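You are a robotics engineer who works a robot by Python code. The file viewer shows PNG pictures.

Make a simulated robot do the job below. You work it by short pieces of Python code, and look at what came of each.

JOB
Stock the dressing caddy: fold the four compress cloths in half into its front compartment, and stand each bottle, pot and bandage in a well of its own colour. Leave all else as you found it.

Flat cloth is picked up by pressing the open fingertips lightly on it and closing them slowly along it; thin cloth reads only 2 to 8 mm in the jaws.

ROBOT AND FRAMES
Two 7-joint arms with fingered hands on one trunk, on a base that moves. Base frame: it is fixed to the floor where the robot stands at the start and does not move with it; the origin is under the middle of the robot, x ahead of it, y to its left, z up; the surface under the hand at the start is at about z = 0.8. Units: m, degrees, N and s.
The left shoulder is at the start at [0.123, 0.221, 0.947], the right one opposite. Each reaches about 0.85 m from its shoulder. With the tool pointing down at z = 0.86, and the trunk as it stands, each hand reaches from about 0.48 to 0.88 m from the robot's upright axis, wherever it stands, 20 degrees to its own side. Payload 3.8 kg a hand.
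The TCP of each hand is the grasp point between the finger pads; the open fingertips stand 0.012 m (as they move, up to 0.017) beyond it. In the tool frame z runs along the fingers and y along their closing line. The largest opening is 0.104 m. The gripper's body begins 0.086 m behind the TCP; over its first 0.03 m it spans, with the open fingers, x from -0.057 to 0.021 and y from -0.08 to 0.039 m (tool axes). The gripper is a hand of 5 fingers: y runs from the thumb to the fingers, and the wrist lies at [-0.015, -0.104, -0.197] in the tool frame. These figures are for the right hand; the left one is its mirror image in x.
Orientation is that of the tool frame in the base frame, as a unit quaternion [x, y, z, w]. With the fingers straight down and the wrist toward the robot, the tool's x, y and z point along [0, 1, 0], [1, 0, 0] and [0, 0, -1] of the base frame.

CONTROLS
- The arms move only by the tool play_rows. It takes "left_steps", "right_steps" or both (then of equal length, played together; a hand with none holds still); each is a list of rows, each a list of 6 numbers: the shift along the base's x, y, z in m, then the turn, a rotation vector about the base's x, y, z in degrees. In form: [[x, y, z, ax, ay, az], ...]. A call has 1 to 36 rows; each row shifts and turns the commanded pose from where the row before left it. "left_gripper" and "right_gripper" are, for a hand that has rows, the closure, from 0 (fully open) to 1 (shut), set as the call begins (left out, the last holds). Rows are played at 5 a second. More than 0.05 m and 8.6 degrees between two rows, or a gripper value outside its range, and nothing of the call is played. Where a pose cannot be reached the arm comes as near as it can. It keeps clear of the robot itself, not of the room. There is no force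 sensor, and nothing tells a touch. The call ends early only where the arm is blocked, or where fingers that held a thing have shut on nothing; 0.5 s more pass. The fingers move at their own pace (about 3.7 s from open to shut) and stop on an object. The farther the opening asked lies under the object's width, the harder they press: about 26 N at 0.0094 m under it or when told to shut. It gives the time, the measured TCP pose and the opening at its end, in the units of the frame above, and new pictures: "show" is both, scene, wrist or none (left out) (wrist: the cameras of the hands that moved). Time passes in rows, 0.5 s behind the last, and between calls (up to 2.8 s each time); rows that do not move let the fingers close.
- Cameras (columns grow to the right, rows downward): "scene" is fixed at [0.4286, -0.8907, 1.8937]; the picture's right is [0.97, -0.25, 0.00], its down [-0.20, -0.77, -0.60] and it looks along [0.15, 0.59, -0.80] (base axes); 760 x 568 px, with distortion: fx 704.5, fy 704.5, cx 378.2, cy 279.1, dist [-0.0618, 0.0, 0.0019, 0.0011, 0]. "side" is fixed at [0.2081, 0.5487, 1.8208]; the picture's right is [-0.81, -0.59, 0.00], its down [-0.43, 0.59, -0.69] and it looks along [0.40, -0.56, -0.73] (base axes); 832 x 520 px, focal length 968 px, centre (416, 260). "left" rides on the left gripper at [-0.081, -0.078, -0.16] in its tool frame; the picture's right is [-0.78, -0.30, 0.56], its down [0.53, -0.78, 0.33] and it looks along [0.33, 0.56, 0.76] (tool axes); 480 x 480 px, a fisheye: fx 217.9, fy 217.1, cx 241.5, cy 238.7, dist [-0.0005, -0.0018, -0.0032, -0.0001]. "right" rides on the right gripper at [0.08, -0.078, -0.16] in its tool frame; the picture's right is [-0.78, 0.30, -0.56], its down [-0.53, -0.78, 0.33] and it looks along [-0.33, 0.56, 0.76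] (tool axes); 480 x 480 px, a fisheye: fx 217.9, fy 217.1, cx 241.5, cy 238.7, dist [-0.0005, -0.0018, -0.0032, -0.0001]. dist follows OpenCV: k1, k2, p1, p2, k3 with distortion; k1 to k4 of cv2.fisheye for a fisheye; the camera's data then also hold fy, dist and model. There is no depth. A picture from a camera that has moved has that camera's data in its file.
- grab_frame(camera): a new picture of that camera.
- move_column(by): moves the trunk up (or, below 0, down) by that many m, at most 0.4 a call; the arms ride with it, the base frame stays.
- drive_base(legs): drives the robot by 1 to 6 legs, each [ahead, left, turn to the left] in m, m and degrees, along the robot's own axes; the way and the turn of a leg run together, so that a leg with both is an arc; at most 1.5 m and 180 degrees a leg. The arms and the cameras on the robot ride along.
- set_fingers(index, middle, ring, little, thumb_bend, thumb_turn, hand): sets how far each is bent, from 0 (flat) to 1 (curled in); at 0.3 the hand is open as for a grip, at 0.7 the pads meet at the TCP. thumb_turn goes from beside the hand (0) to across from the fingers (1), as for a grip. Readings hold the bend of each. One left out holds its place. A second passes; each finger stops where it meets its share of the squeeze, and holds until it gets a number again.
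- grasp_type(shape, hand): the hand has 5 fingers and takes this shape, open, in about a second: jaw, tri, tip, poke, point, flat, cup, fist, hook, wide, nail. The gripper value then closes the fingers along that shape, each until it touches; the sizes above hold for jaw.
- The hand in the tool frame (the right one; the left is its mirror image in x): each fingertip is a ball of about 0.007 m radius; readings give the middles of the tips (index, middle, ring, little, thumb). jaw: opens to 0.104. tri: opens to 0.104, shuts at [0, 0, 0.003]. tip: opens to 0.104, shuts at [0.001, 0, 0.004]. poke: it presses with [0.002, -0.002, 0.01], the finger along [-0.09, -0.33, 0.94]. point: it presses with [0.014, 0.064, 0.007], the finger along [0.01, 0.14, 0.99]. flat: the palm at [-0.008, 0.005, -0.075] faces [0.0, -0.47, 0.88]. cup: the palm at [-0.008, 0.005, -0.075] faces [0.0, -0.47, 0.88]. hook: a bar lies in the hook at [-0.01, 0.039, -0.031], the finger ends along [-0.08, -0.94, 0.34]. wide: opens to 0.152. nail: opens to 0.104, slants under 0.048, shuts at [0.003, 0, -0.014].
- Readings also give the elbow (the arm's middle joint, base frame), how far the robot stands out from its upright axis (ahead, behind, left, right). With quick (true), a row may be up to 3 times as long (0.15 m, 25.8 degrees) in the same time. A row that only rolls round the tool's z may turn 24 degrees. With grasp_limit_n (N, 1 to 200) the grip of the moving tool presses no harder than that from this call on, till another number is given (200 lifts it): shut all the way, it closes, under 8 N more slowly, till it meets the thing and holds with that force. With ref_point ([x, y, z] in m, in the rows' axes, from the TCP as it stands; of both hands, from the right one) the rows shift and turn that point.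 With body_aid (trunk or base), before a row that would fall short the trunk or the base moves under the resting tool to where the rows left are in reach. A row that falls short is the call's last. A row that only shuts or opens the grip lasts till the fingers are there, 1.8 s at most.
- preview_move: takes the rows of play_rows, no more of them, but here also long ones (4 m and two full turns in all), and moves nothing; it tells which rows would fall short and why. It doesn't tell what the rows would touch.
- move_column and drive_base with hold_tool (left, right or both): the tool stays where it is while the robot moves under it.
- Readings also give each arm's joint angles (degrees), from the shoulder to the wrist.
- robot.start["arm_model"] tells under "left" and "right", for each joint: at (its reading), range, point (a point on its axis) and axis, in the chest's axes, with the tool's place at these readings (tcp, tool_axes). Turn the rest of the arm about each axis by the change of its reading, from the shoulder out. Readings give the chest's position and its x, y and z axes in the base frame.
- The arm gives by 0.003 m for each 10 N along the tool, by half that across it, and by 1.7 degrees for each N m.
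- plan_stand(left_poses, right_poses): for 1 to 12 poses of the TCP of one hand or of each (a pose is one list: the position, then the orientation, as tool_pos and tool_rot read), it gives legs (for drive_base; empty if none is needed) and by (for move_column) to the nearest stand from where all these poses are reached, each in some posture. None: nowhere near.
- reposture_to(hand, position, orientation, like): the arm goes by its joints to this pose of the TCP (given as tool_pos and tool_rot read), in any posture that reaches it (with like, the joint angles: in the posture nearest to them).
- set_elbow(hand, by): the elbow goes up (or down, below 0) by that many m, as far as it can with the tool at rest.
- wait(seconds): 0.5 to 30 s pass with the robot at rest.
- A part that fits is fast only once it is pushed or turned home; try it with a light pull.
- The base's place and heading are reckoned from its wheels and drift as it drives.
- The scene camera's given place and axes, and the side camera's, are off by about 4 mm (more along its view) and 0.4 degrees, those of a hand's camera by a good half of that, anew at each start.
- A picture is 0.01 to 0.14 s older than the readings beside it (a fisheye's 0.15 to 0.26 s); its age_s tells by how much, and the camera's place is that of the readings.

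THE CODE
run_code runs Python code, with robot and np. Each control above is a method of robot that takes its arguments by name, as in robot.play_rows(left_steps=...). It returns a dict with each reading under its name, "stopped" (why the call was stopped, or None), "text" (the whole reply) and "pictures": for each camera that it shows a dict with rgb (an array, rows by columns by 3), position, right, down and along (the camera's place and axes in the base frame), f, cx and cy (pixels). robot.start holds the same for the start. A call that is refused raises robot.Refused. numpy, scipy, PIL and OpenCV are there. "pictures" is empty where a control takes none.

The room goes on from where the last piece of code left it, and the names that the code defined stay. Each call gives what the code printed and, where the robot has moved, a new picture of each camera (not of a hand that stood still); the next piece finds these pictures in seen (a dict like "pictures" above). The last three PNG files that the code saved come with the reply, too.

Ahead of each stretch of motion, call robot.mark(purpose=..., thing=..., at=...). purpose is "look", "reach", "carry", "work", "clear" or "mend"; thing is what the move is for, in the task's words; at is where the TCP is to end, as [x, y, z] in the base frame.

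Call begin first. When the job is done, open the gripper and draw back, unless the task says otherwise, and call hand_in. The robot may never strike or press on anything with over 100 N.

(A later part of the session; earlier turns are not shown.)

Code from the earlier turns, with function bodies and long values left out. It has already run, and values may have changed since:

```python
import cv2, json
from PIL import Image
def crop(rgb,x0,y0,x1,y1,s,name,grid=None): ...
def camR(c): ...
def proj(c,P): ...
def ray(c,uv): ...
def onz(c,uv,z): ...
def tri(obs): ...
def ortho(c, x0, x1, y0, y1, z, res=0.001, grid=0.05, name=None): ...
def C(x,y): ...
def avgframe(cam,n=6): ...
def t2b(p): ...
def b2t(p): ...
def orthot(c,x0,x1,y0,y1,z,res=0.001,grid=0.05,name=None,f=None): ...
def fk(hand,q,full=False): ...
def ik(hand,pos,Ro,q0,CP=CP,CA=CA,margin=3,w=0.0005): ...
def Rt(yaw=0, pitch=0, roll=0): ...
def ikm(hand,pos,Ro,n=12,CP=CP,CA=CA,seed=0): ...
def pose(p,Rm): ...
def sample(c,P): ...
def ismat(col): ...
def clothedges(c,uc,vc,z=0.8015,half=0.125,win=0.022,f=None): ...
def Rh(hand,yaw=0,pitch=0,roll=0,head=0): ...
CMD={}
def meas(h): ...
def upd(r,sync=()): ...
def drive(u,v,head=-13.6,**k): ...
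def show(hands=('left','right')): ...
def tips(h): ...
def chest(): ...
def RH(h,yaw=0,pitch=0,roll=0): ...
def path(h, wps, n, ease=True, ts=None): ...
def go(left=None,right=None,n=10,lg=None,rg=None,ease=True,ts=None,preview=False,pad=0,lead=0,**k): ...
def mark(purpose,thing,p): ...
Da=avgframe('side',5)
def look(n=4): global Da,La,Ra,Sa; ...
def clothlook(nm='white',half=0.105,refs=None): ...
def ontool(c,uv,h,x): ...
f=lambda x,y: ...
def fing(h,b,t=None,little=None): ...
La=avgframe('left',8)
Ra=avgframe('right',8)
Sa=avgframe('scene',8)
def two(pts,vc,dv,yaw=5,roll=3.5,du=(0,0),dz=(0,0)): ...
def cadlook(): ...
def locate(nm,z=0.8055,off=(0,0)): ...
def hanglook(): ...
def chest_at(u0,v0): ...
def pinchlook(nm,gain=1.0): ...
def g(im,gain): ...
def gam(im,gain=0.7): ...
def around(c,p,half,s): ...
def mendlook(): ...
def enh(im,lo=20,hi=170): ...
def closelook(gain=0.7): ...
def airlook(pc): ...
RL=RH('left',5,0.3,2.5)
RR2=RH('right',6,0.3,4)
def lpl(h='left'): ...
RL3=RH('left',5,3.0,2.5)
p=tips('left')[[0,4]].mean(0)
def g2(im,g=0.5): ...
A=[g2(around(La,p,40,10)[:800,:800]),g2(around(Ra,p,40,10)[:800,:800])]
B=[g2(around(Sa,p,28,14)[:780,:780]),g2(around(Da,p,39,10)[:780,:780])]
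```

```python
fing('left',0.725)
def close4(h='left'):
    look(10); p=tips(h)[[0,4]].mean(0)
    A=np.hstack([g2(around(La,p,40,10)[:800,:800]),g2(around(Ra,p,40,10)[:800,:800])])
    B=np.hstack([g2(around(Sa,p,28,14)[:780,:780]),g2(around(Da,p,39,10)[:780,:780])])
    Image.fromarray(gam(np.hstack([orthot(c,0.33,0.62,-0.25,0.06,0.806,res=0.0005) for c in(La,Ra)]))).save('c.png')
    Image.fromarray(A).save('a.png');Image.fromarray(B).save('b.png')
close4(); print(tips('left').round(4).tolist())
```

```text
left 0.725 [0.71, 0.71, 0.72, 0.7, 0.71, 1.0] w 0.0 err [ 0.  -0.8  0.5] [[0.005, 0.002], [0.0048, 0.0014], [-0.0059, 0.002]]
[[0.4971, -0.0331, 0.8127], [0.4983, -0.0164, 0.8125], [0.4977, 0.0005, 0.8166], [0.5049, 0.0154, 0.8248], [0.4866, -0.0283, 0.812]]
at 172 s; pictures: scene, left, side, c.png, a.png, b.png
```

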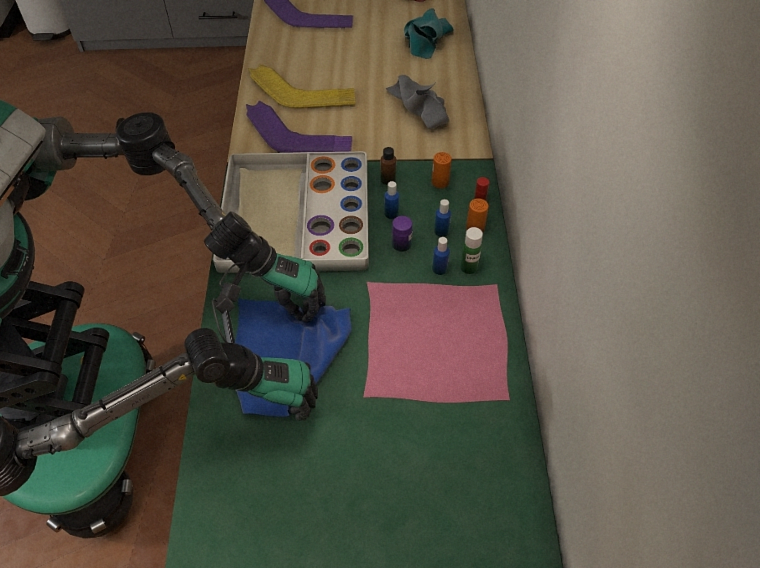

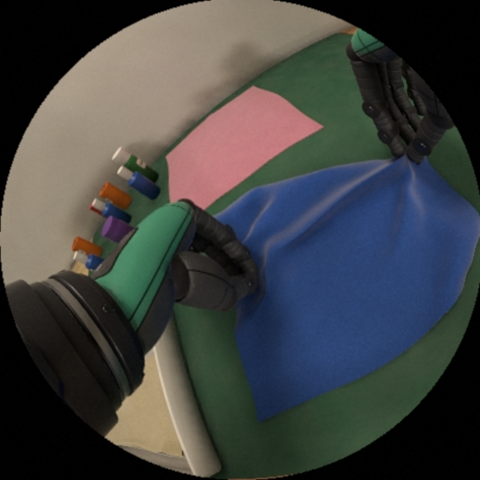

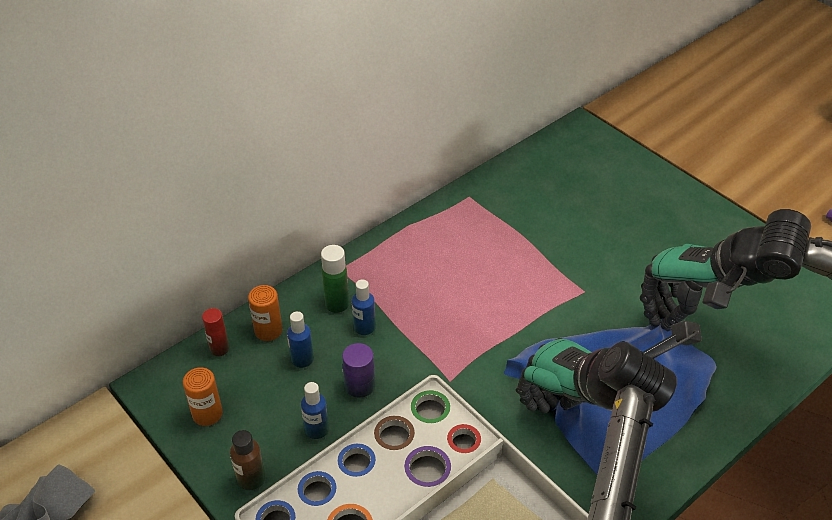

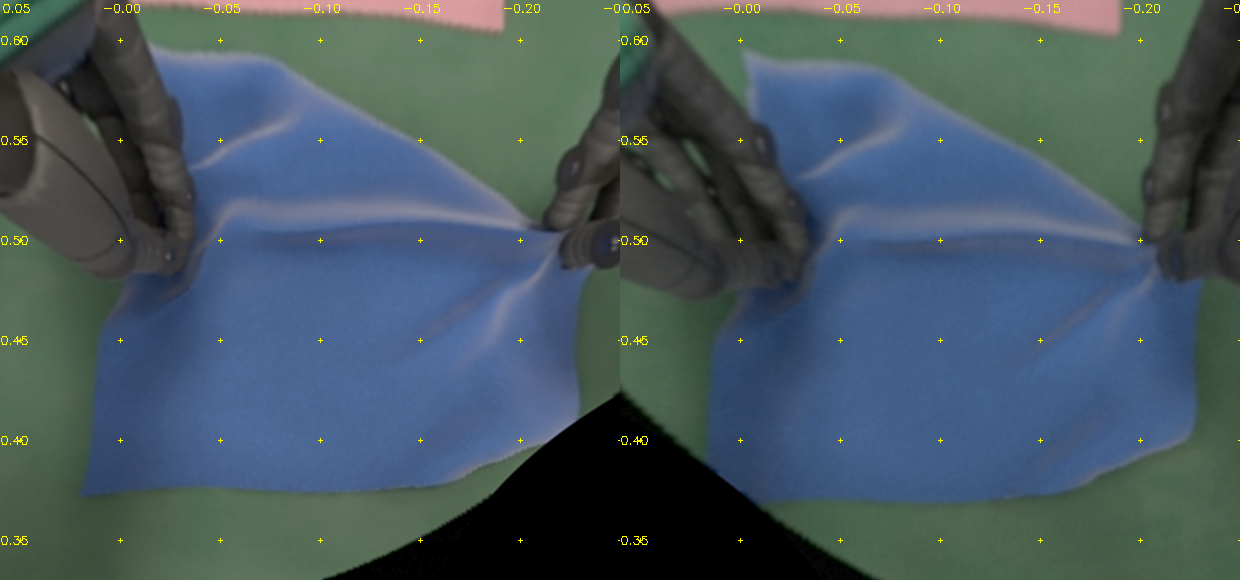

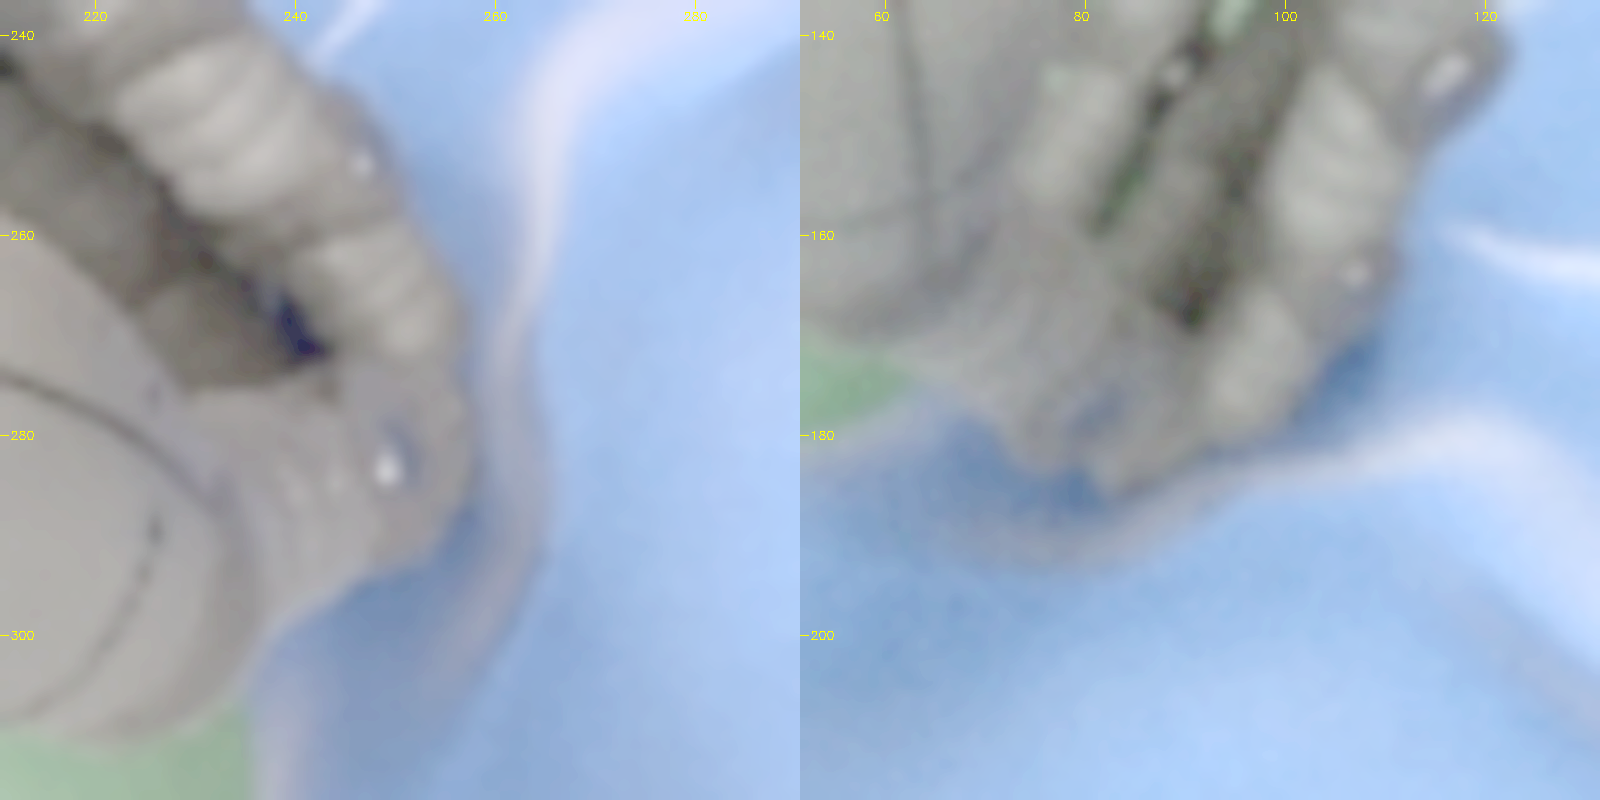

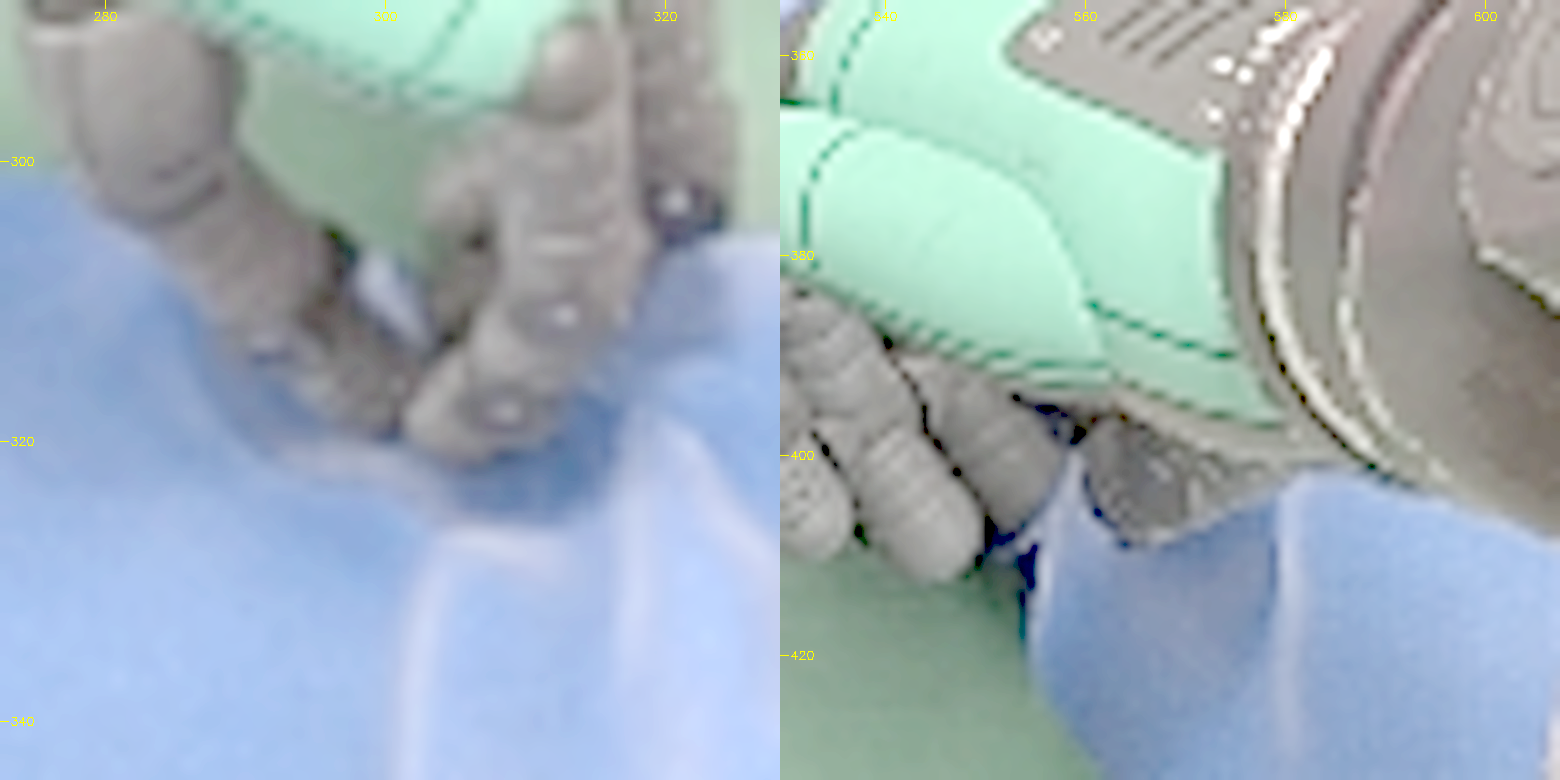

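```python
go(left=[([0.491,-0.026,0.825],RL3),([0.488,-0.024,0.862],RL)],right=[([0.486,-0.202,0.845],RR2),([0.486,-0.203,0.862],RR2)],n=7)
show(); close4()
```

```text
left t-pos [ 0.4894 -0.0242  0.86  ] err mm [ 1.4 -0.2 -2. ] rot err [ 0.17 -0.01  0.22] w 0.0 bend [0.71, 0.72, 0.72, 0.7, 0.71, 1.0] q [122.2, -1.4, -82.9, 54.5, 64.9, -75.7, 53.7]
right t-pos [ 0.4871 -0.2039  0.8627] err mm [ 1.1 -0.9  0.7] rot err [-0.19  0.13 -0.11] w 0.0 bend [0.71, 0.72, 0.72, 0.7, 0.7, 1.0] q [125.3, 54.3, -88.4, 81.2, 84.2, -66.2, 24.1]
at 174 s; pictures: scene, right, left, side, c.png, a.png, b.png
```

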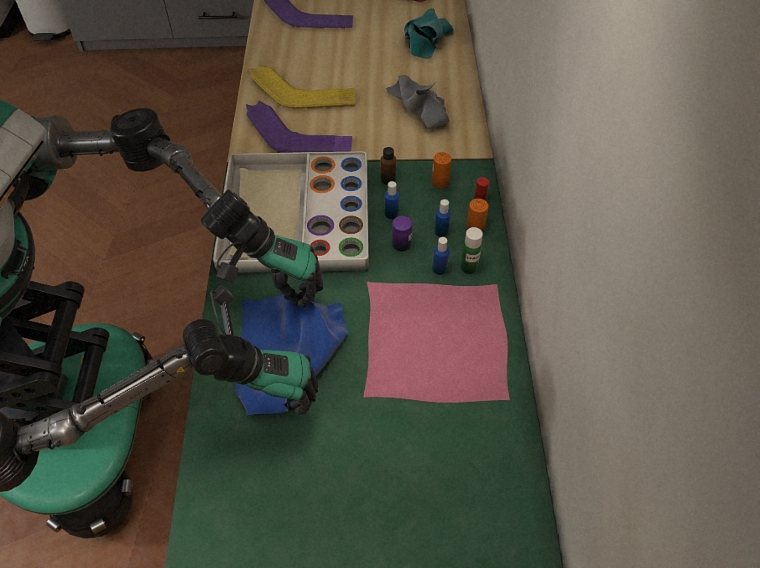

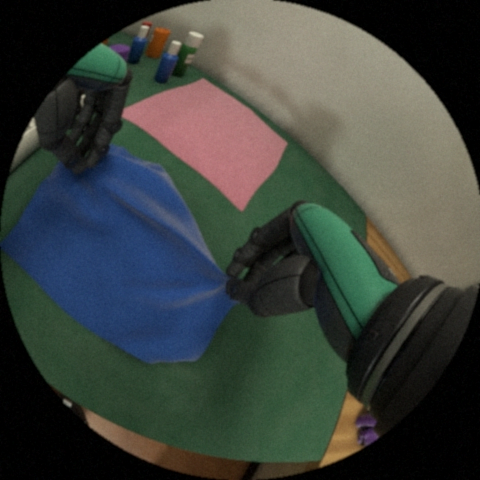

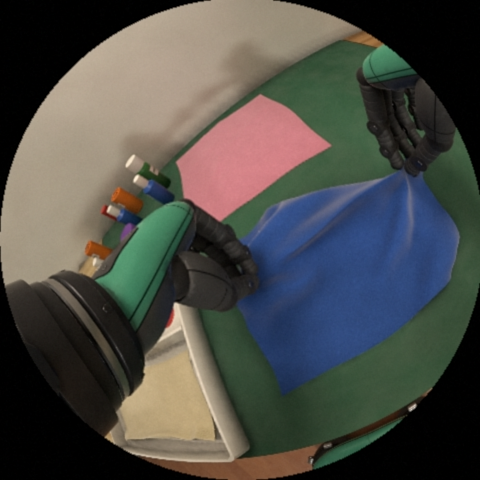

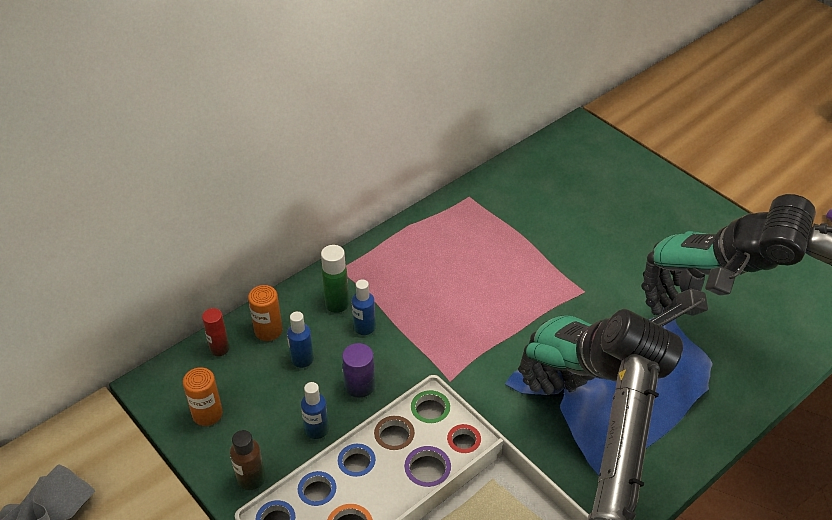

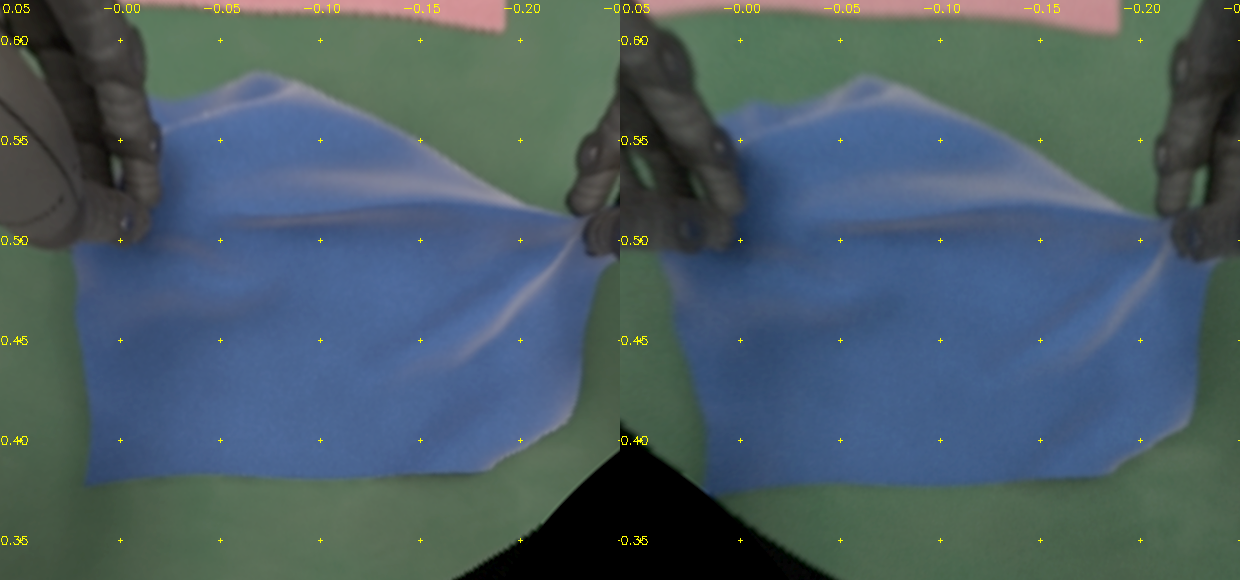

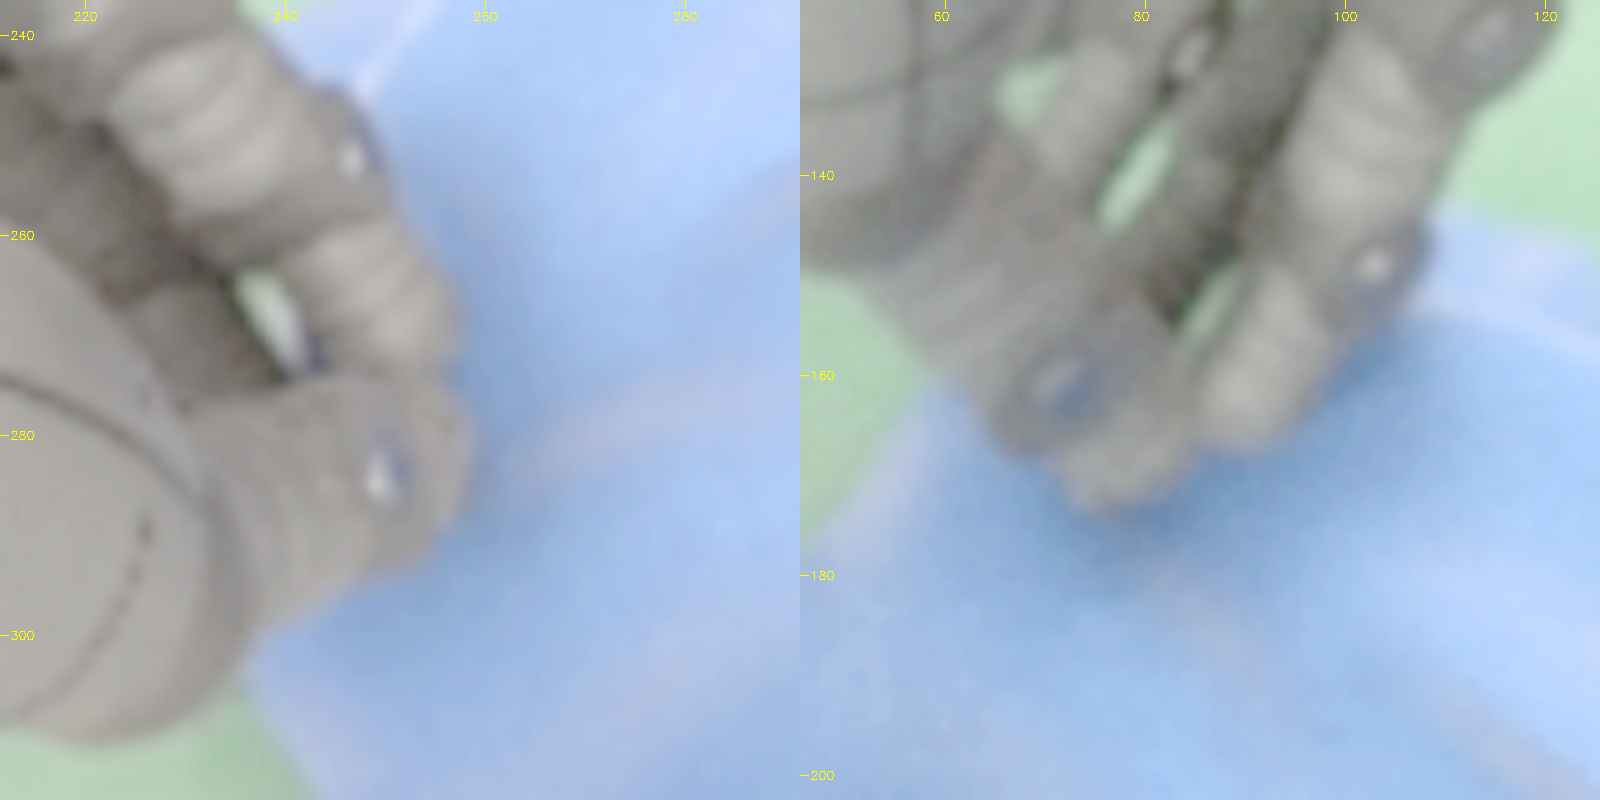

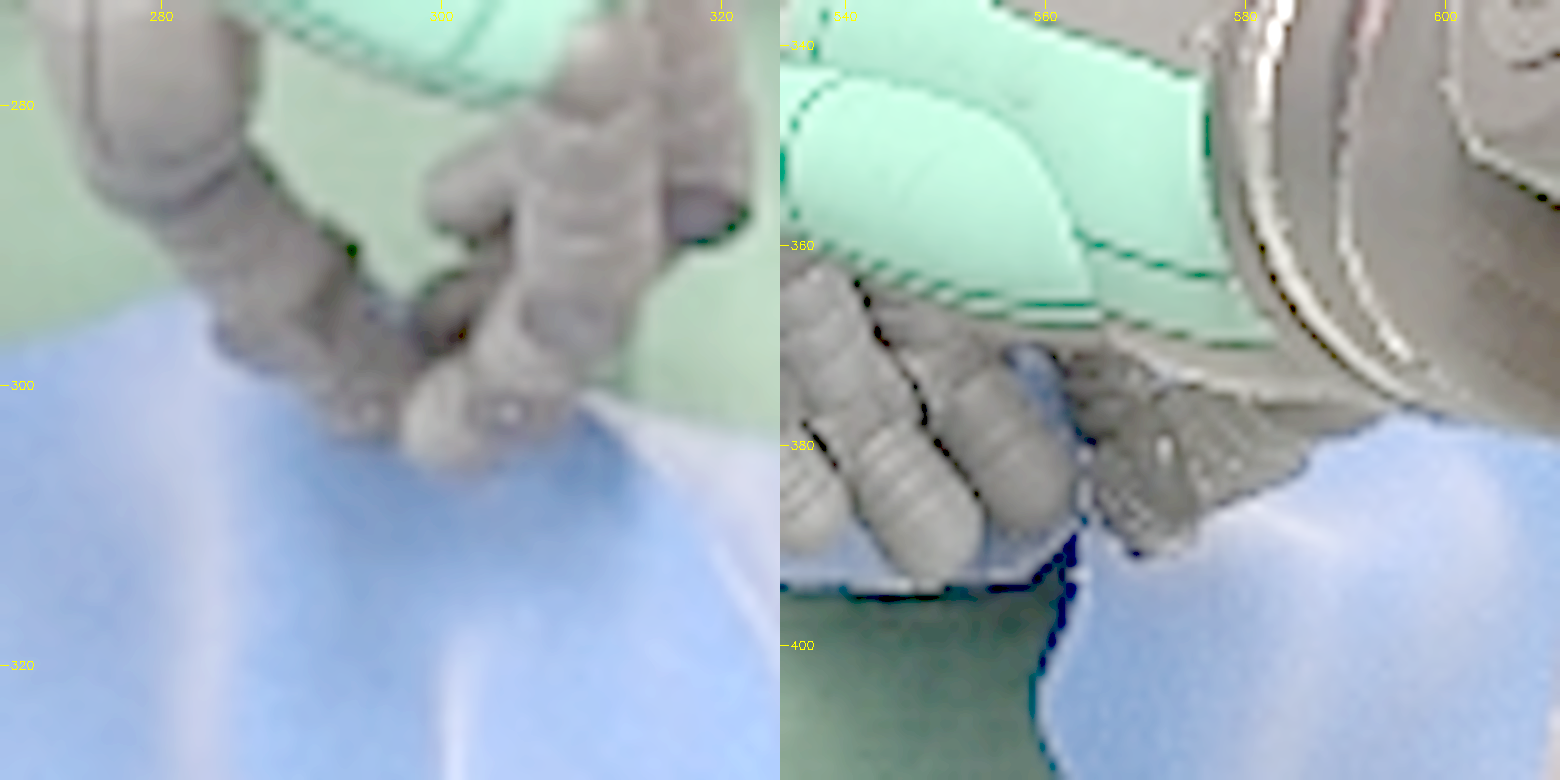

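```python
mark('work','blue compress cloth',[0.484,-0.113,0.985])
go(left=[([0.484,-0.023,0.985],RL)],right=[([0.484,-0.203,0.985],RR2)],n=14)
show()
look(8)
pc=[0.484,-0.113,0.92]
Image.fromarray(gam(np.vstack([np.hstack([around(Sa,pc,107,3)[:640,:640],around(Da,pc,160,2)]),np.hstack([around(La,pc,160,2),around(Ra,pc,160,2)])]),0.7) if False else np.vstack([np.hstack([g2(around(Sa,pc,107,3)[:640,:640],0.7),g2(around(Da,pc,107,3)[:640,:640],0.7)]),np.hstack([g2(cv2.resize(La['rgb'],(640,640)),0.7),g2(cv2.resize(Ra['rgb'],(640,640)),0.7)])])).save('a.png')
```

```text
left t-pos [ 0.4845 -0.0225  0.9831] err mm [ 0.5  0.5 -1.9] rot err [ 0.25 -0.08  0.22] w 0.0 bend [0.71, 0.72, 0.72, 0.7, 0.71, 1.0] q [135.8, -10.1, -80.2, 34.8, 75.0, -81.5, 41.6]
right t-pos [ 0.4848 -0.2046  0.9855] err mm [ 0.8 -1.6  0.5] rot err [-0.32 -0.06 -0.04] w 0.0 bend [0.71, 0.72, 0.72, 0.7, 0.7, 1.0] q [136.2, 46.3, -84.7, 67.8, 89.0, -79.1, 18.0]
at 178 s; pictures: scene, right, left, side, t.png, a.png
```

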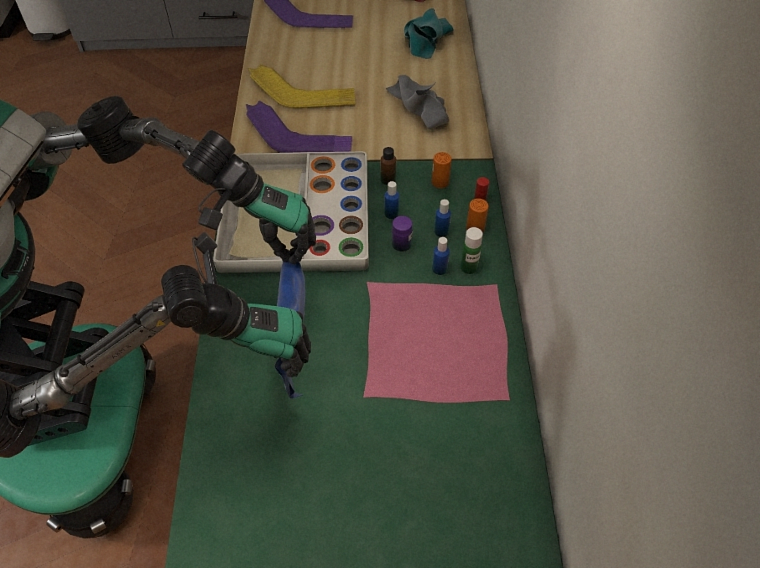

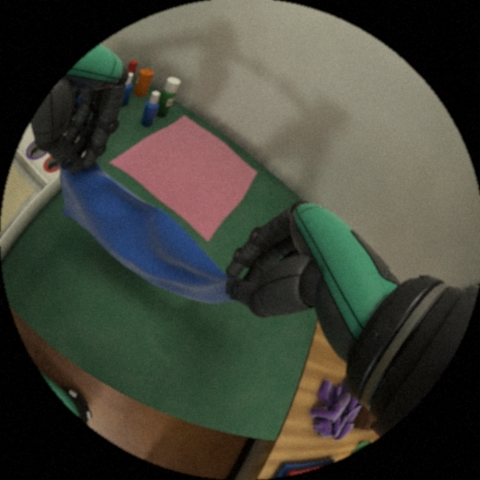

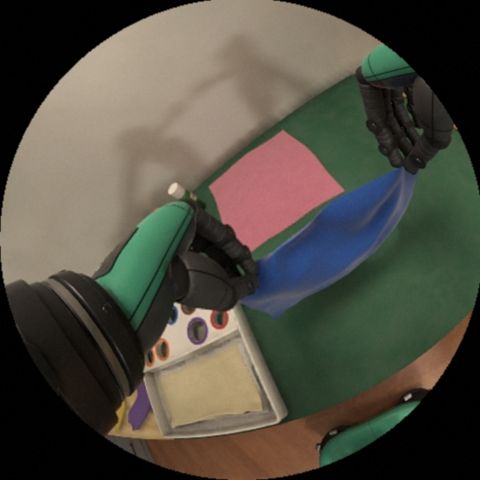

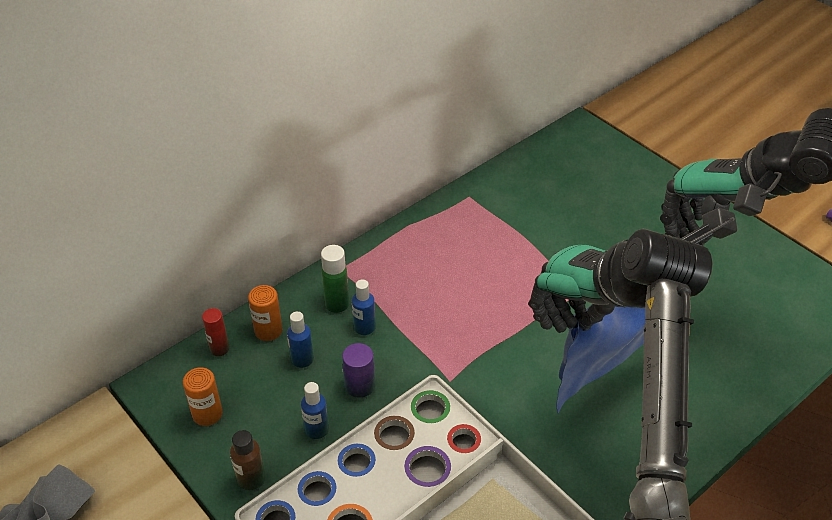

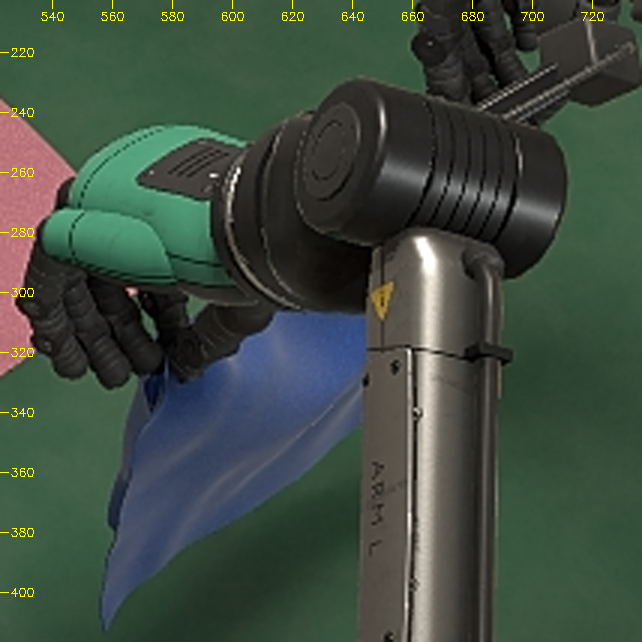

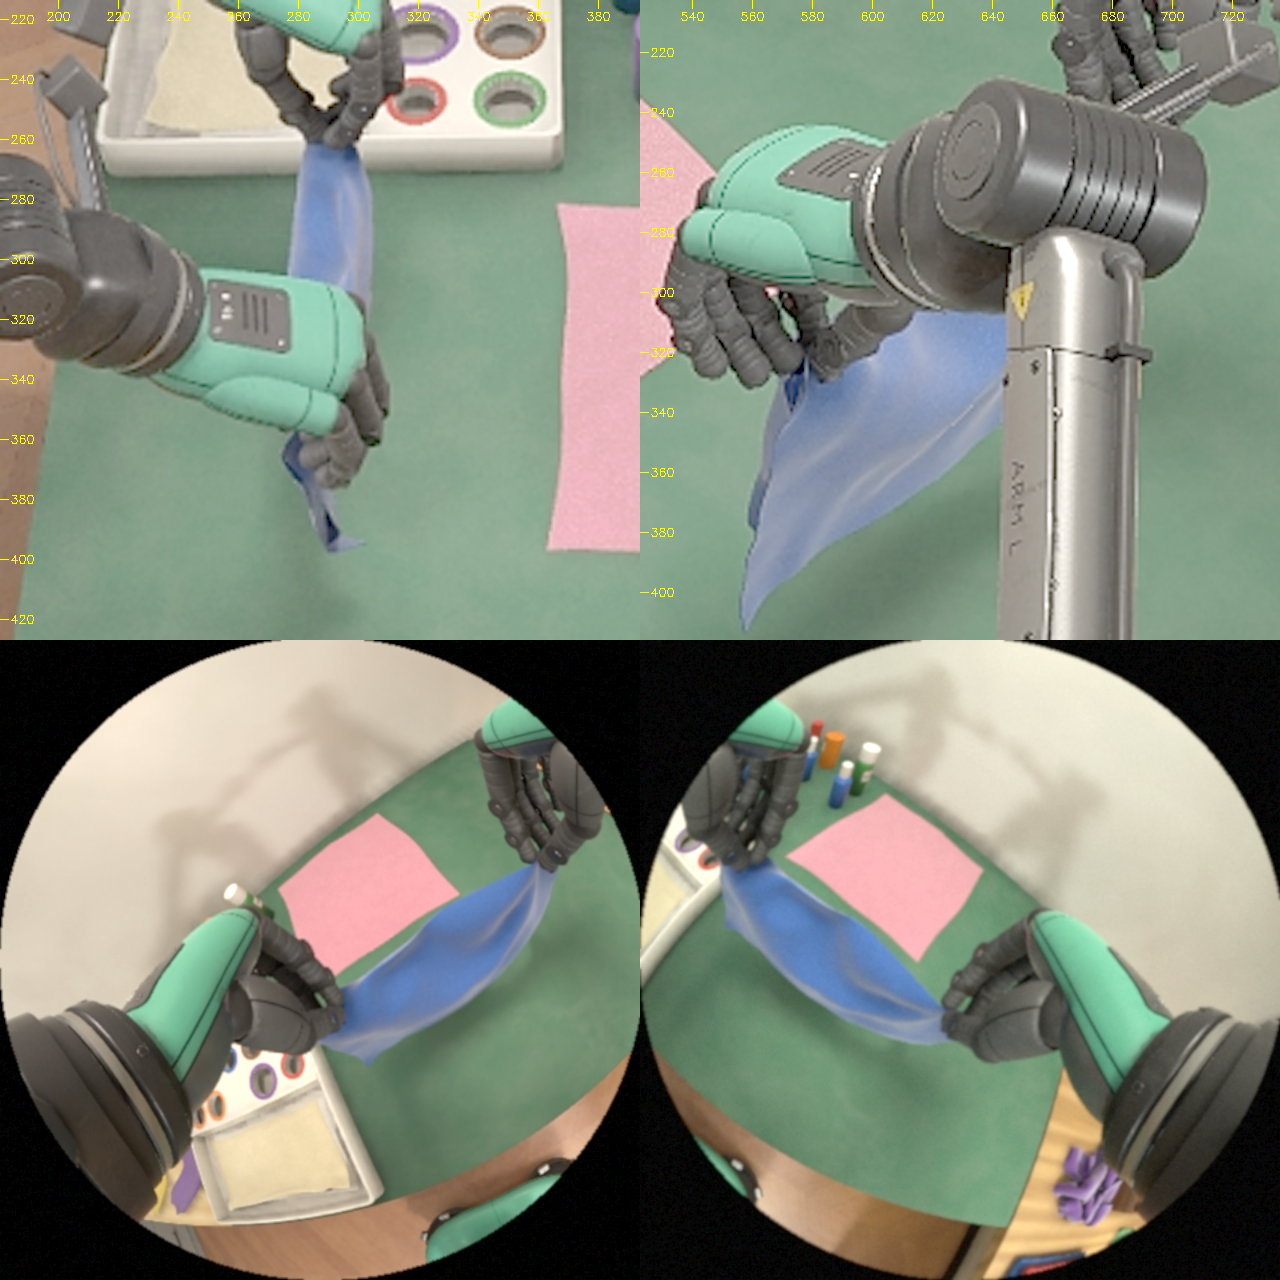

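```python
mark('carry','blue compress cloth',[0.472,0.235,0.985])
Lw=[([0.478,0.12+0.0915,0.996],RH('left',5,3,2.5)),([0.473,0.235+0.0915,0.985],RH('left',5,5,2.5))]
Rw=[([0.477,0.12-0.0915,0.995],RH('right',5.5,3,3.2)),([0.471,0.235-0.0915,0.984],RH('right',5,5,2.5))]
go(left=Lw,right=Rw,n=22,preview=True)
go(left=Lw,right=Rw,n=22)
show(); hanglook()
```

```text
left max row [0.023 0.313]
right max row [0.022 0.339]
every row is in reach
left fingertips at the last pose, as now bent (base frame): [[0.54, 0.198, 0.982], [0.545, 0.215, 0.983], [0.549, 0.23, 0.986], [0.56, 0.244, 0.995], [0.532, 0.206, 0.98]]
right fingertips at the last pose, as now bent (base frame): [[0.499, 0.033, 0.982], [0.493, 0.015, 0.983], [0.491, 0.001, 0.986], [0.494, -0.018, 0.995], [0.484, 0.029, 0.981]]
left t-pos [0.4739 0.3267 0.9832] err mm [ 0.9  0.2 -1.8] rot err [-0.23  0.38 -0.21] w 0.0 bend [0.71, 0.72, 0.72, 0.7, 0.71, 1.0] q [131.8, 49.0, -78.7, 79.6, 81.3, -78.2, 26.9]
right t-pos [0.472  0.1418 0.9845] err mm [ 1.  -1.7  0.5] rot err [ 0.01 -0.01 -0.44] w 0.0 bend [0.71, 0.72, 0.72, 0.7, 0.7, 1.0] q [139.1, 5.1, -89.0, 59.6, 79.1, -77.3, 52.9]
at 184 s; pictures: scene, right, left, side, a.png, b.png, c.png
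```

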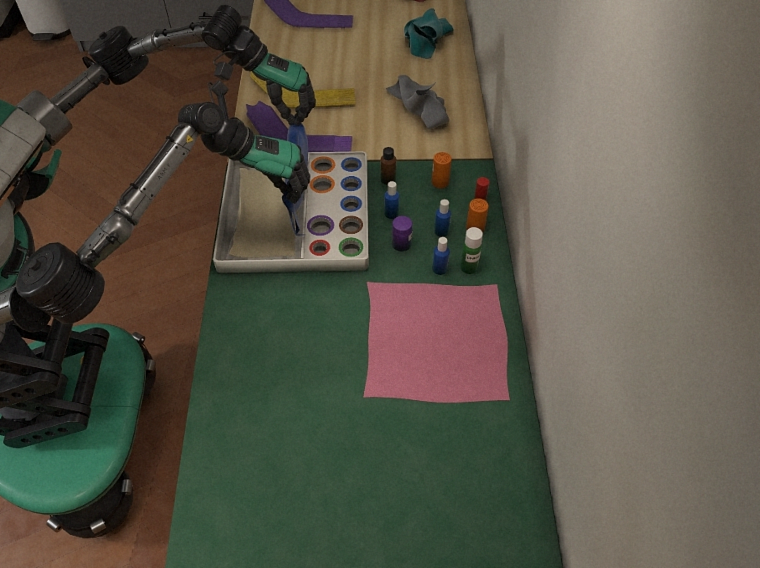

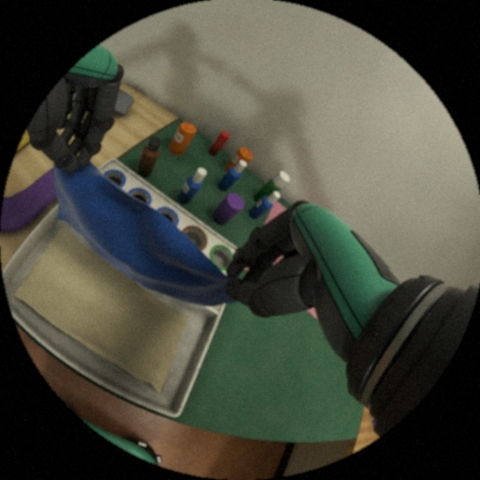

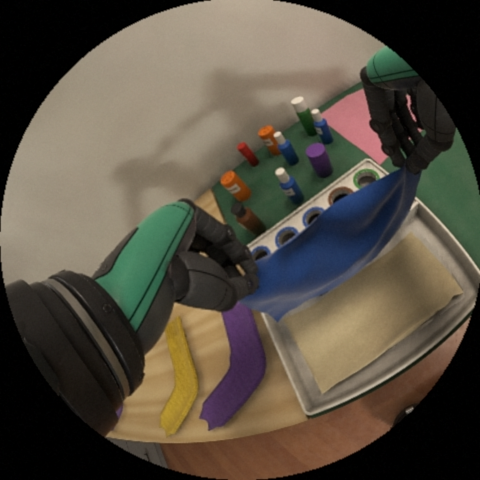

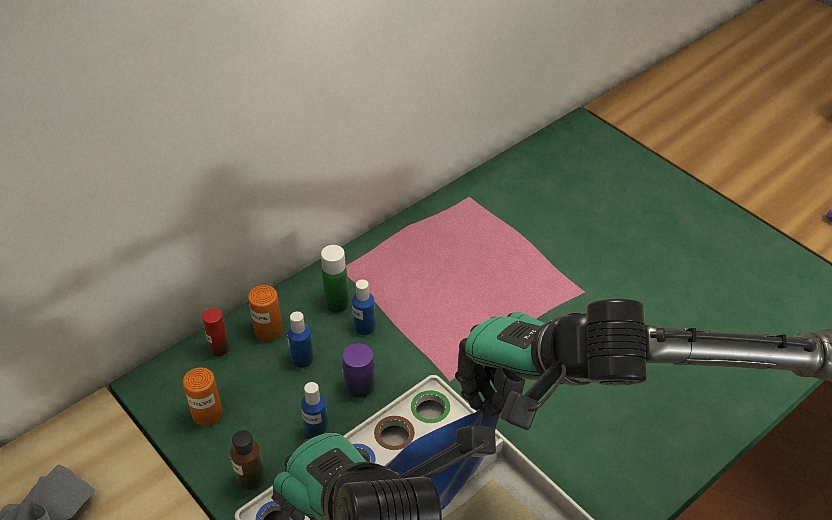

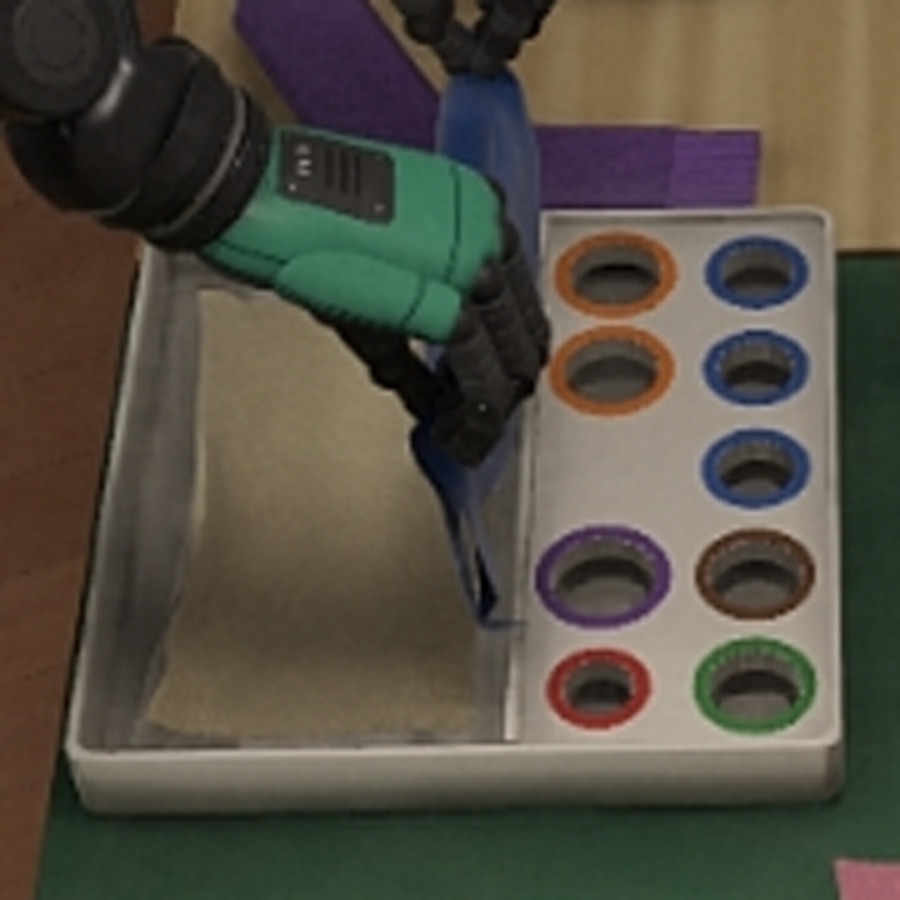

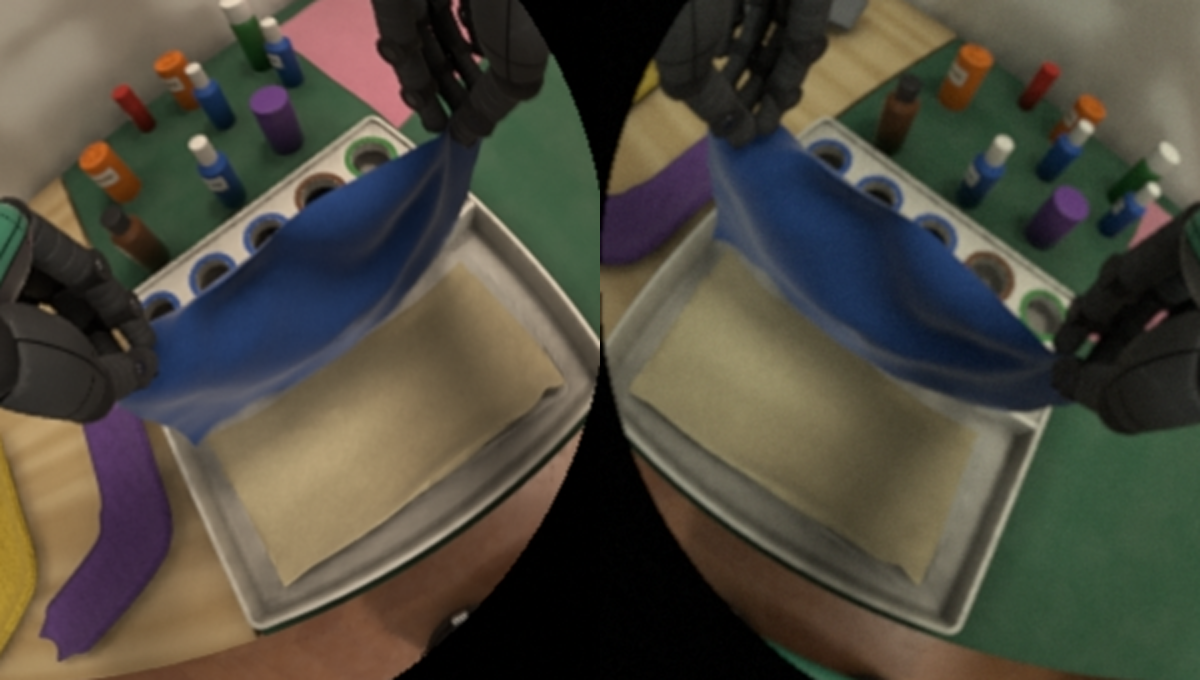

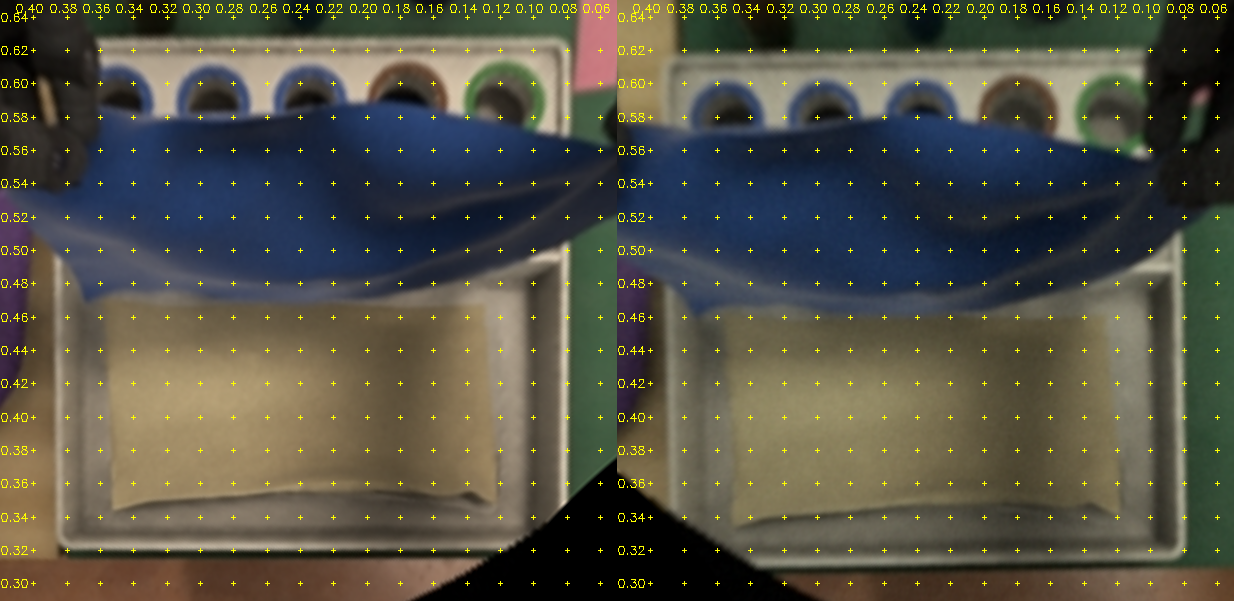

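```python
mark('carry','blue compress cloth',[0.364,0.235,0.854])
Lw,Rw=two([(0.468,0.973,6),(0.464,0.949,7),(0.448,0.929,8),(0.405,0.892,12),(0.378,0.869,15),(0.364,0.853,15)],0.235,0.183,roll=2.5,du=(0.001,-0.001))
go(left=Lw,right=Rw,n=22)
show(); cadlook()
```

```text
left t-pos [0.3656 0.3265 0.8509] err mm [ 0.6  0.  -2.1] rot err [ 0.16  0.11 -0.02] w 0.0 bend [0.71, 0.72, 0.72, 0.7, 0.71, 1.0] q [116.3, 80.0, -80.5, 126.5, 62.4, -60.2, 49.4]
right t-pos [0.3635 0.1414 0.8533] err mm [ 0.5 -2.1  0.3] rot err [-0.41  0.3  -0.19] w 0.0 bend [0.71, 0.72, 0.72, 0.7, 0.7, 1.0] q [134.9, 20.0, -98.4, 108.4, 56.7, -77.0, 91.0]
at 188 s; pictures: scene, right, left, side, a.png, b.png, c.png
```

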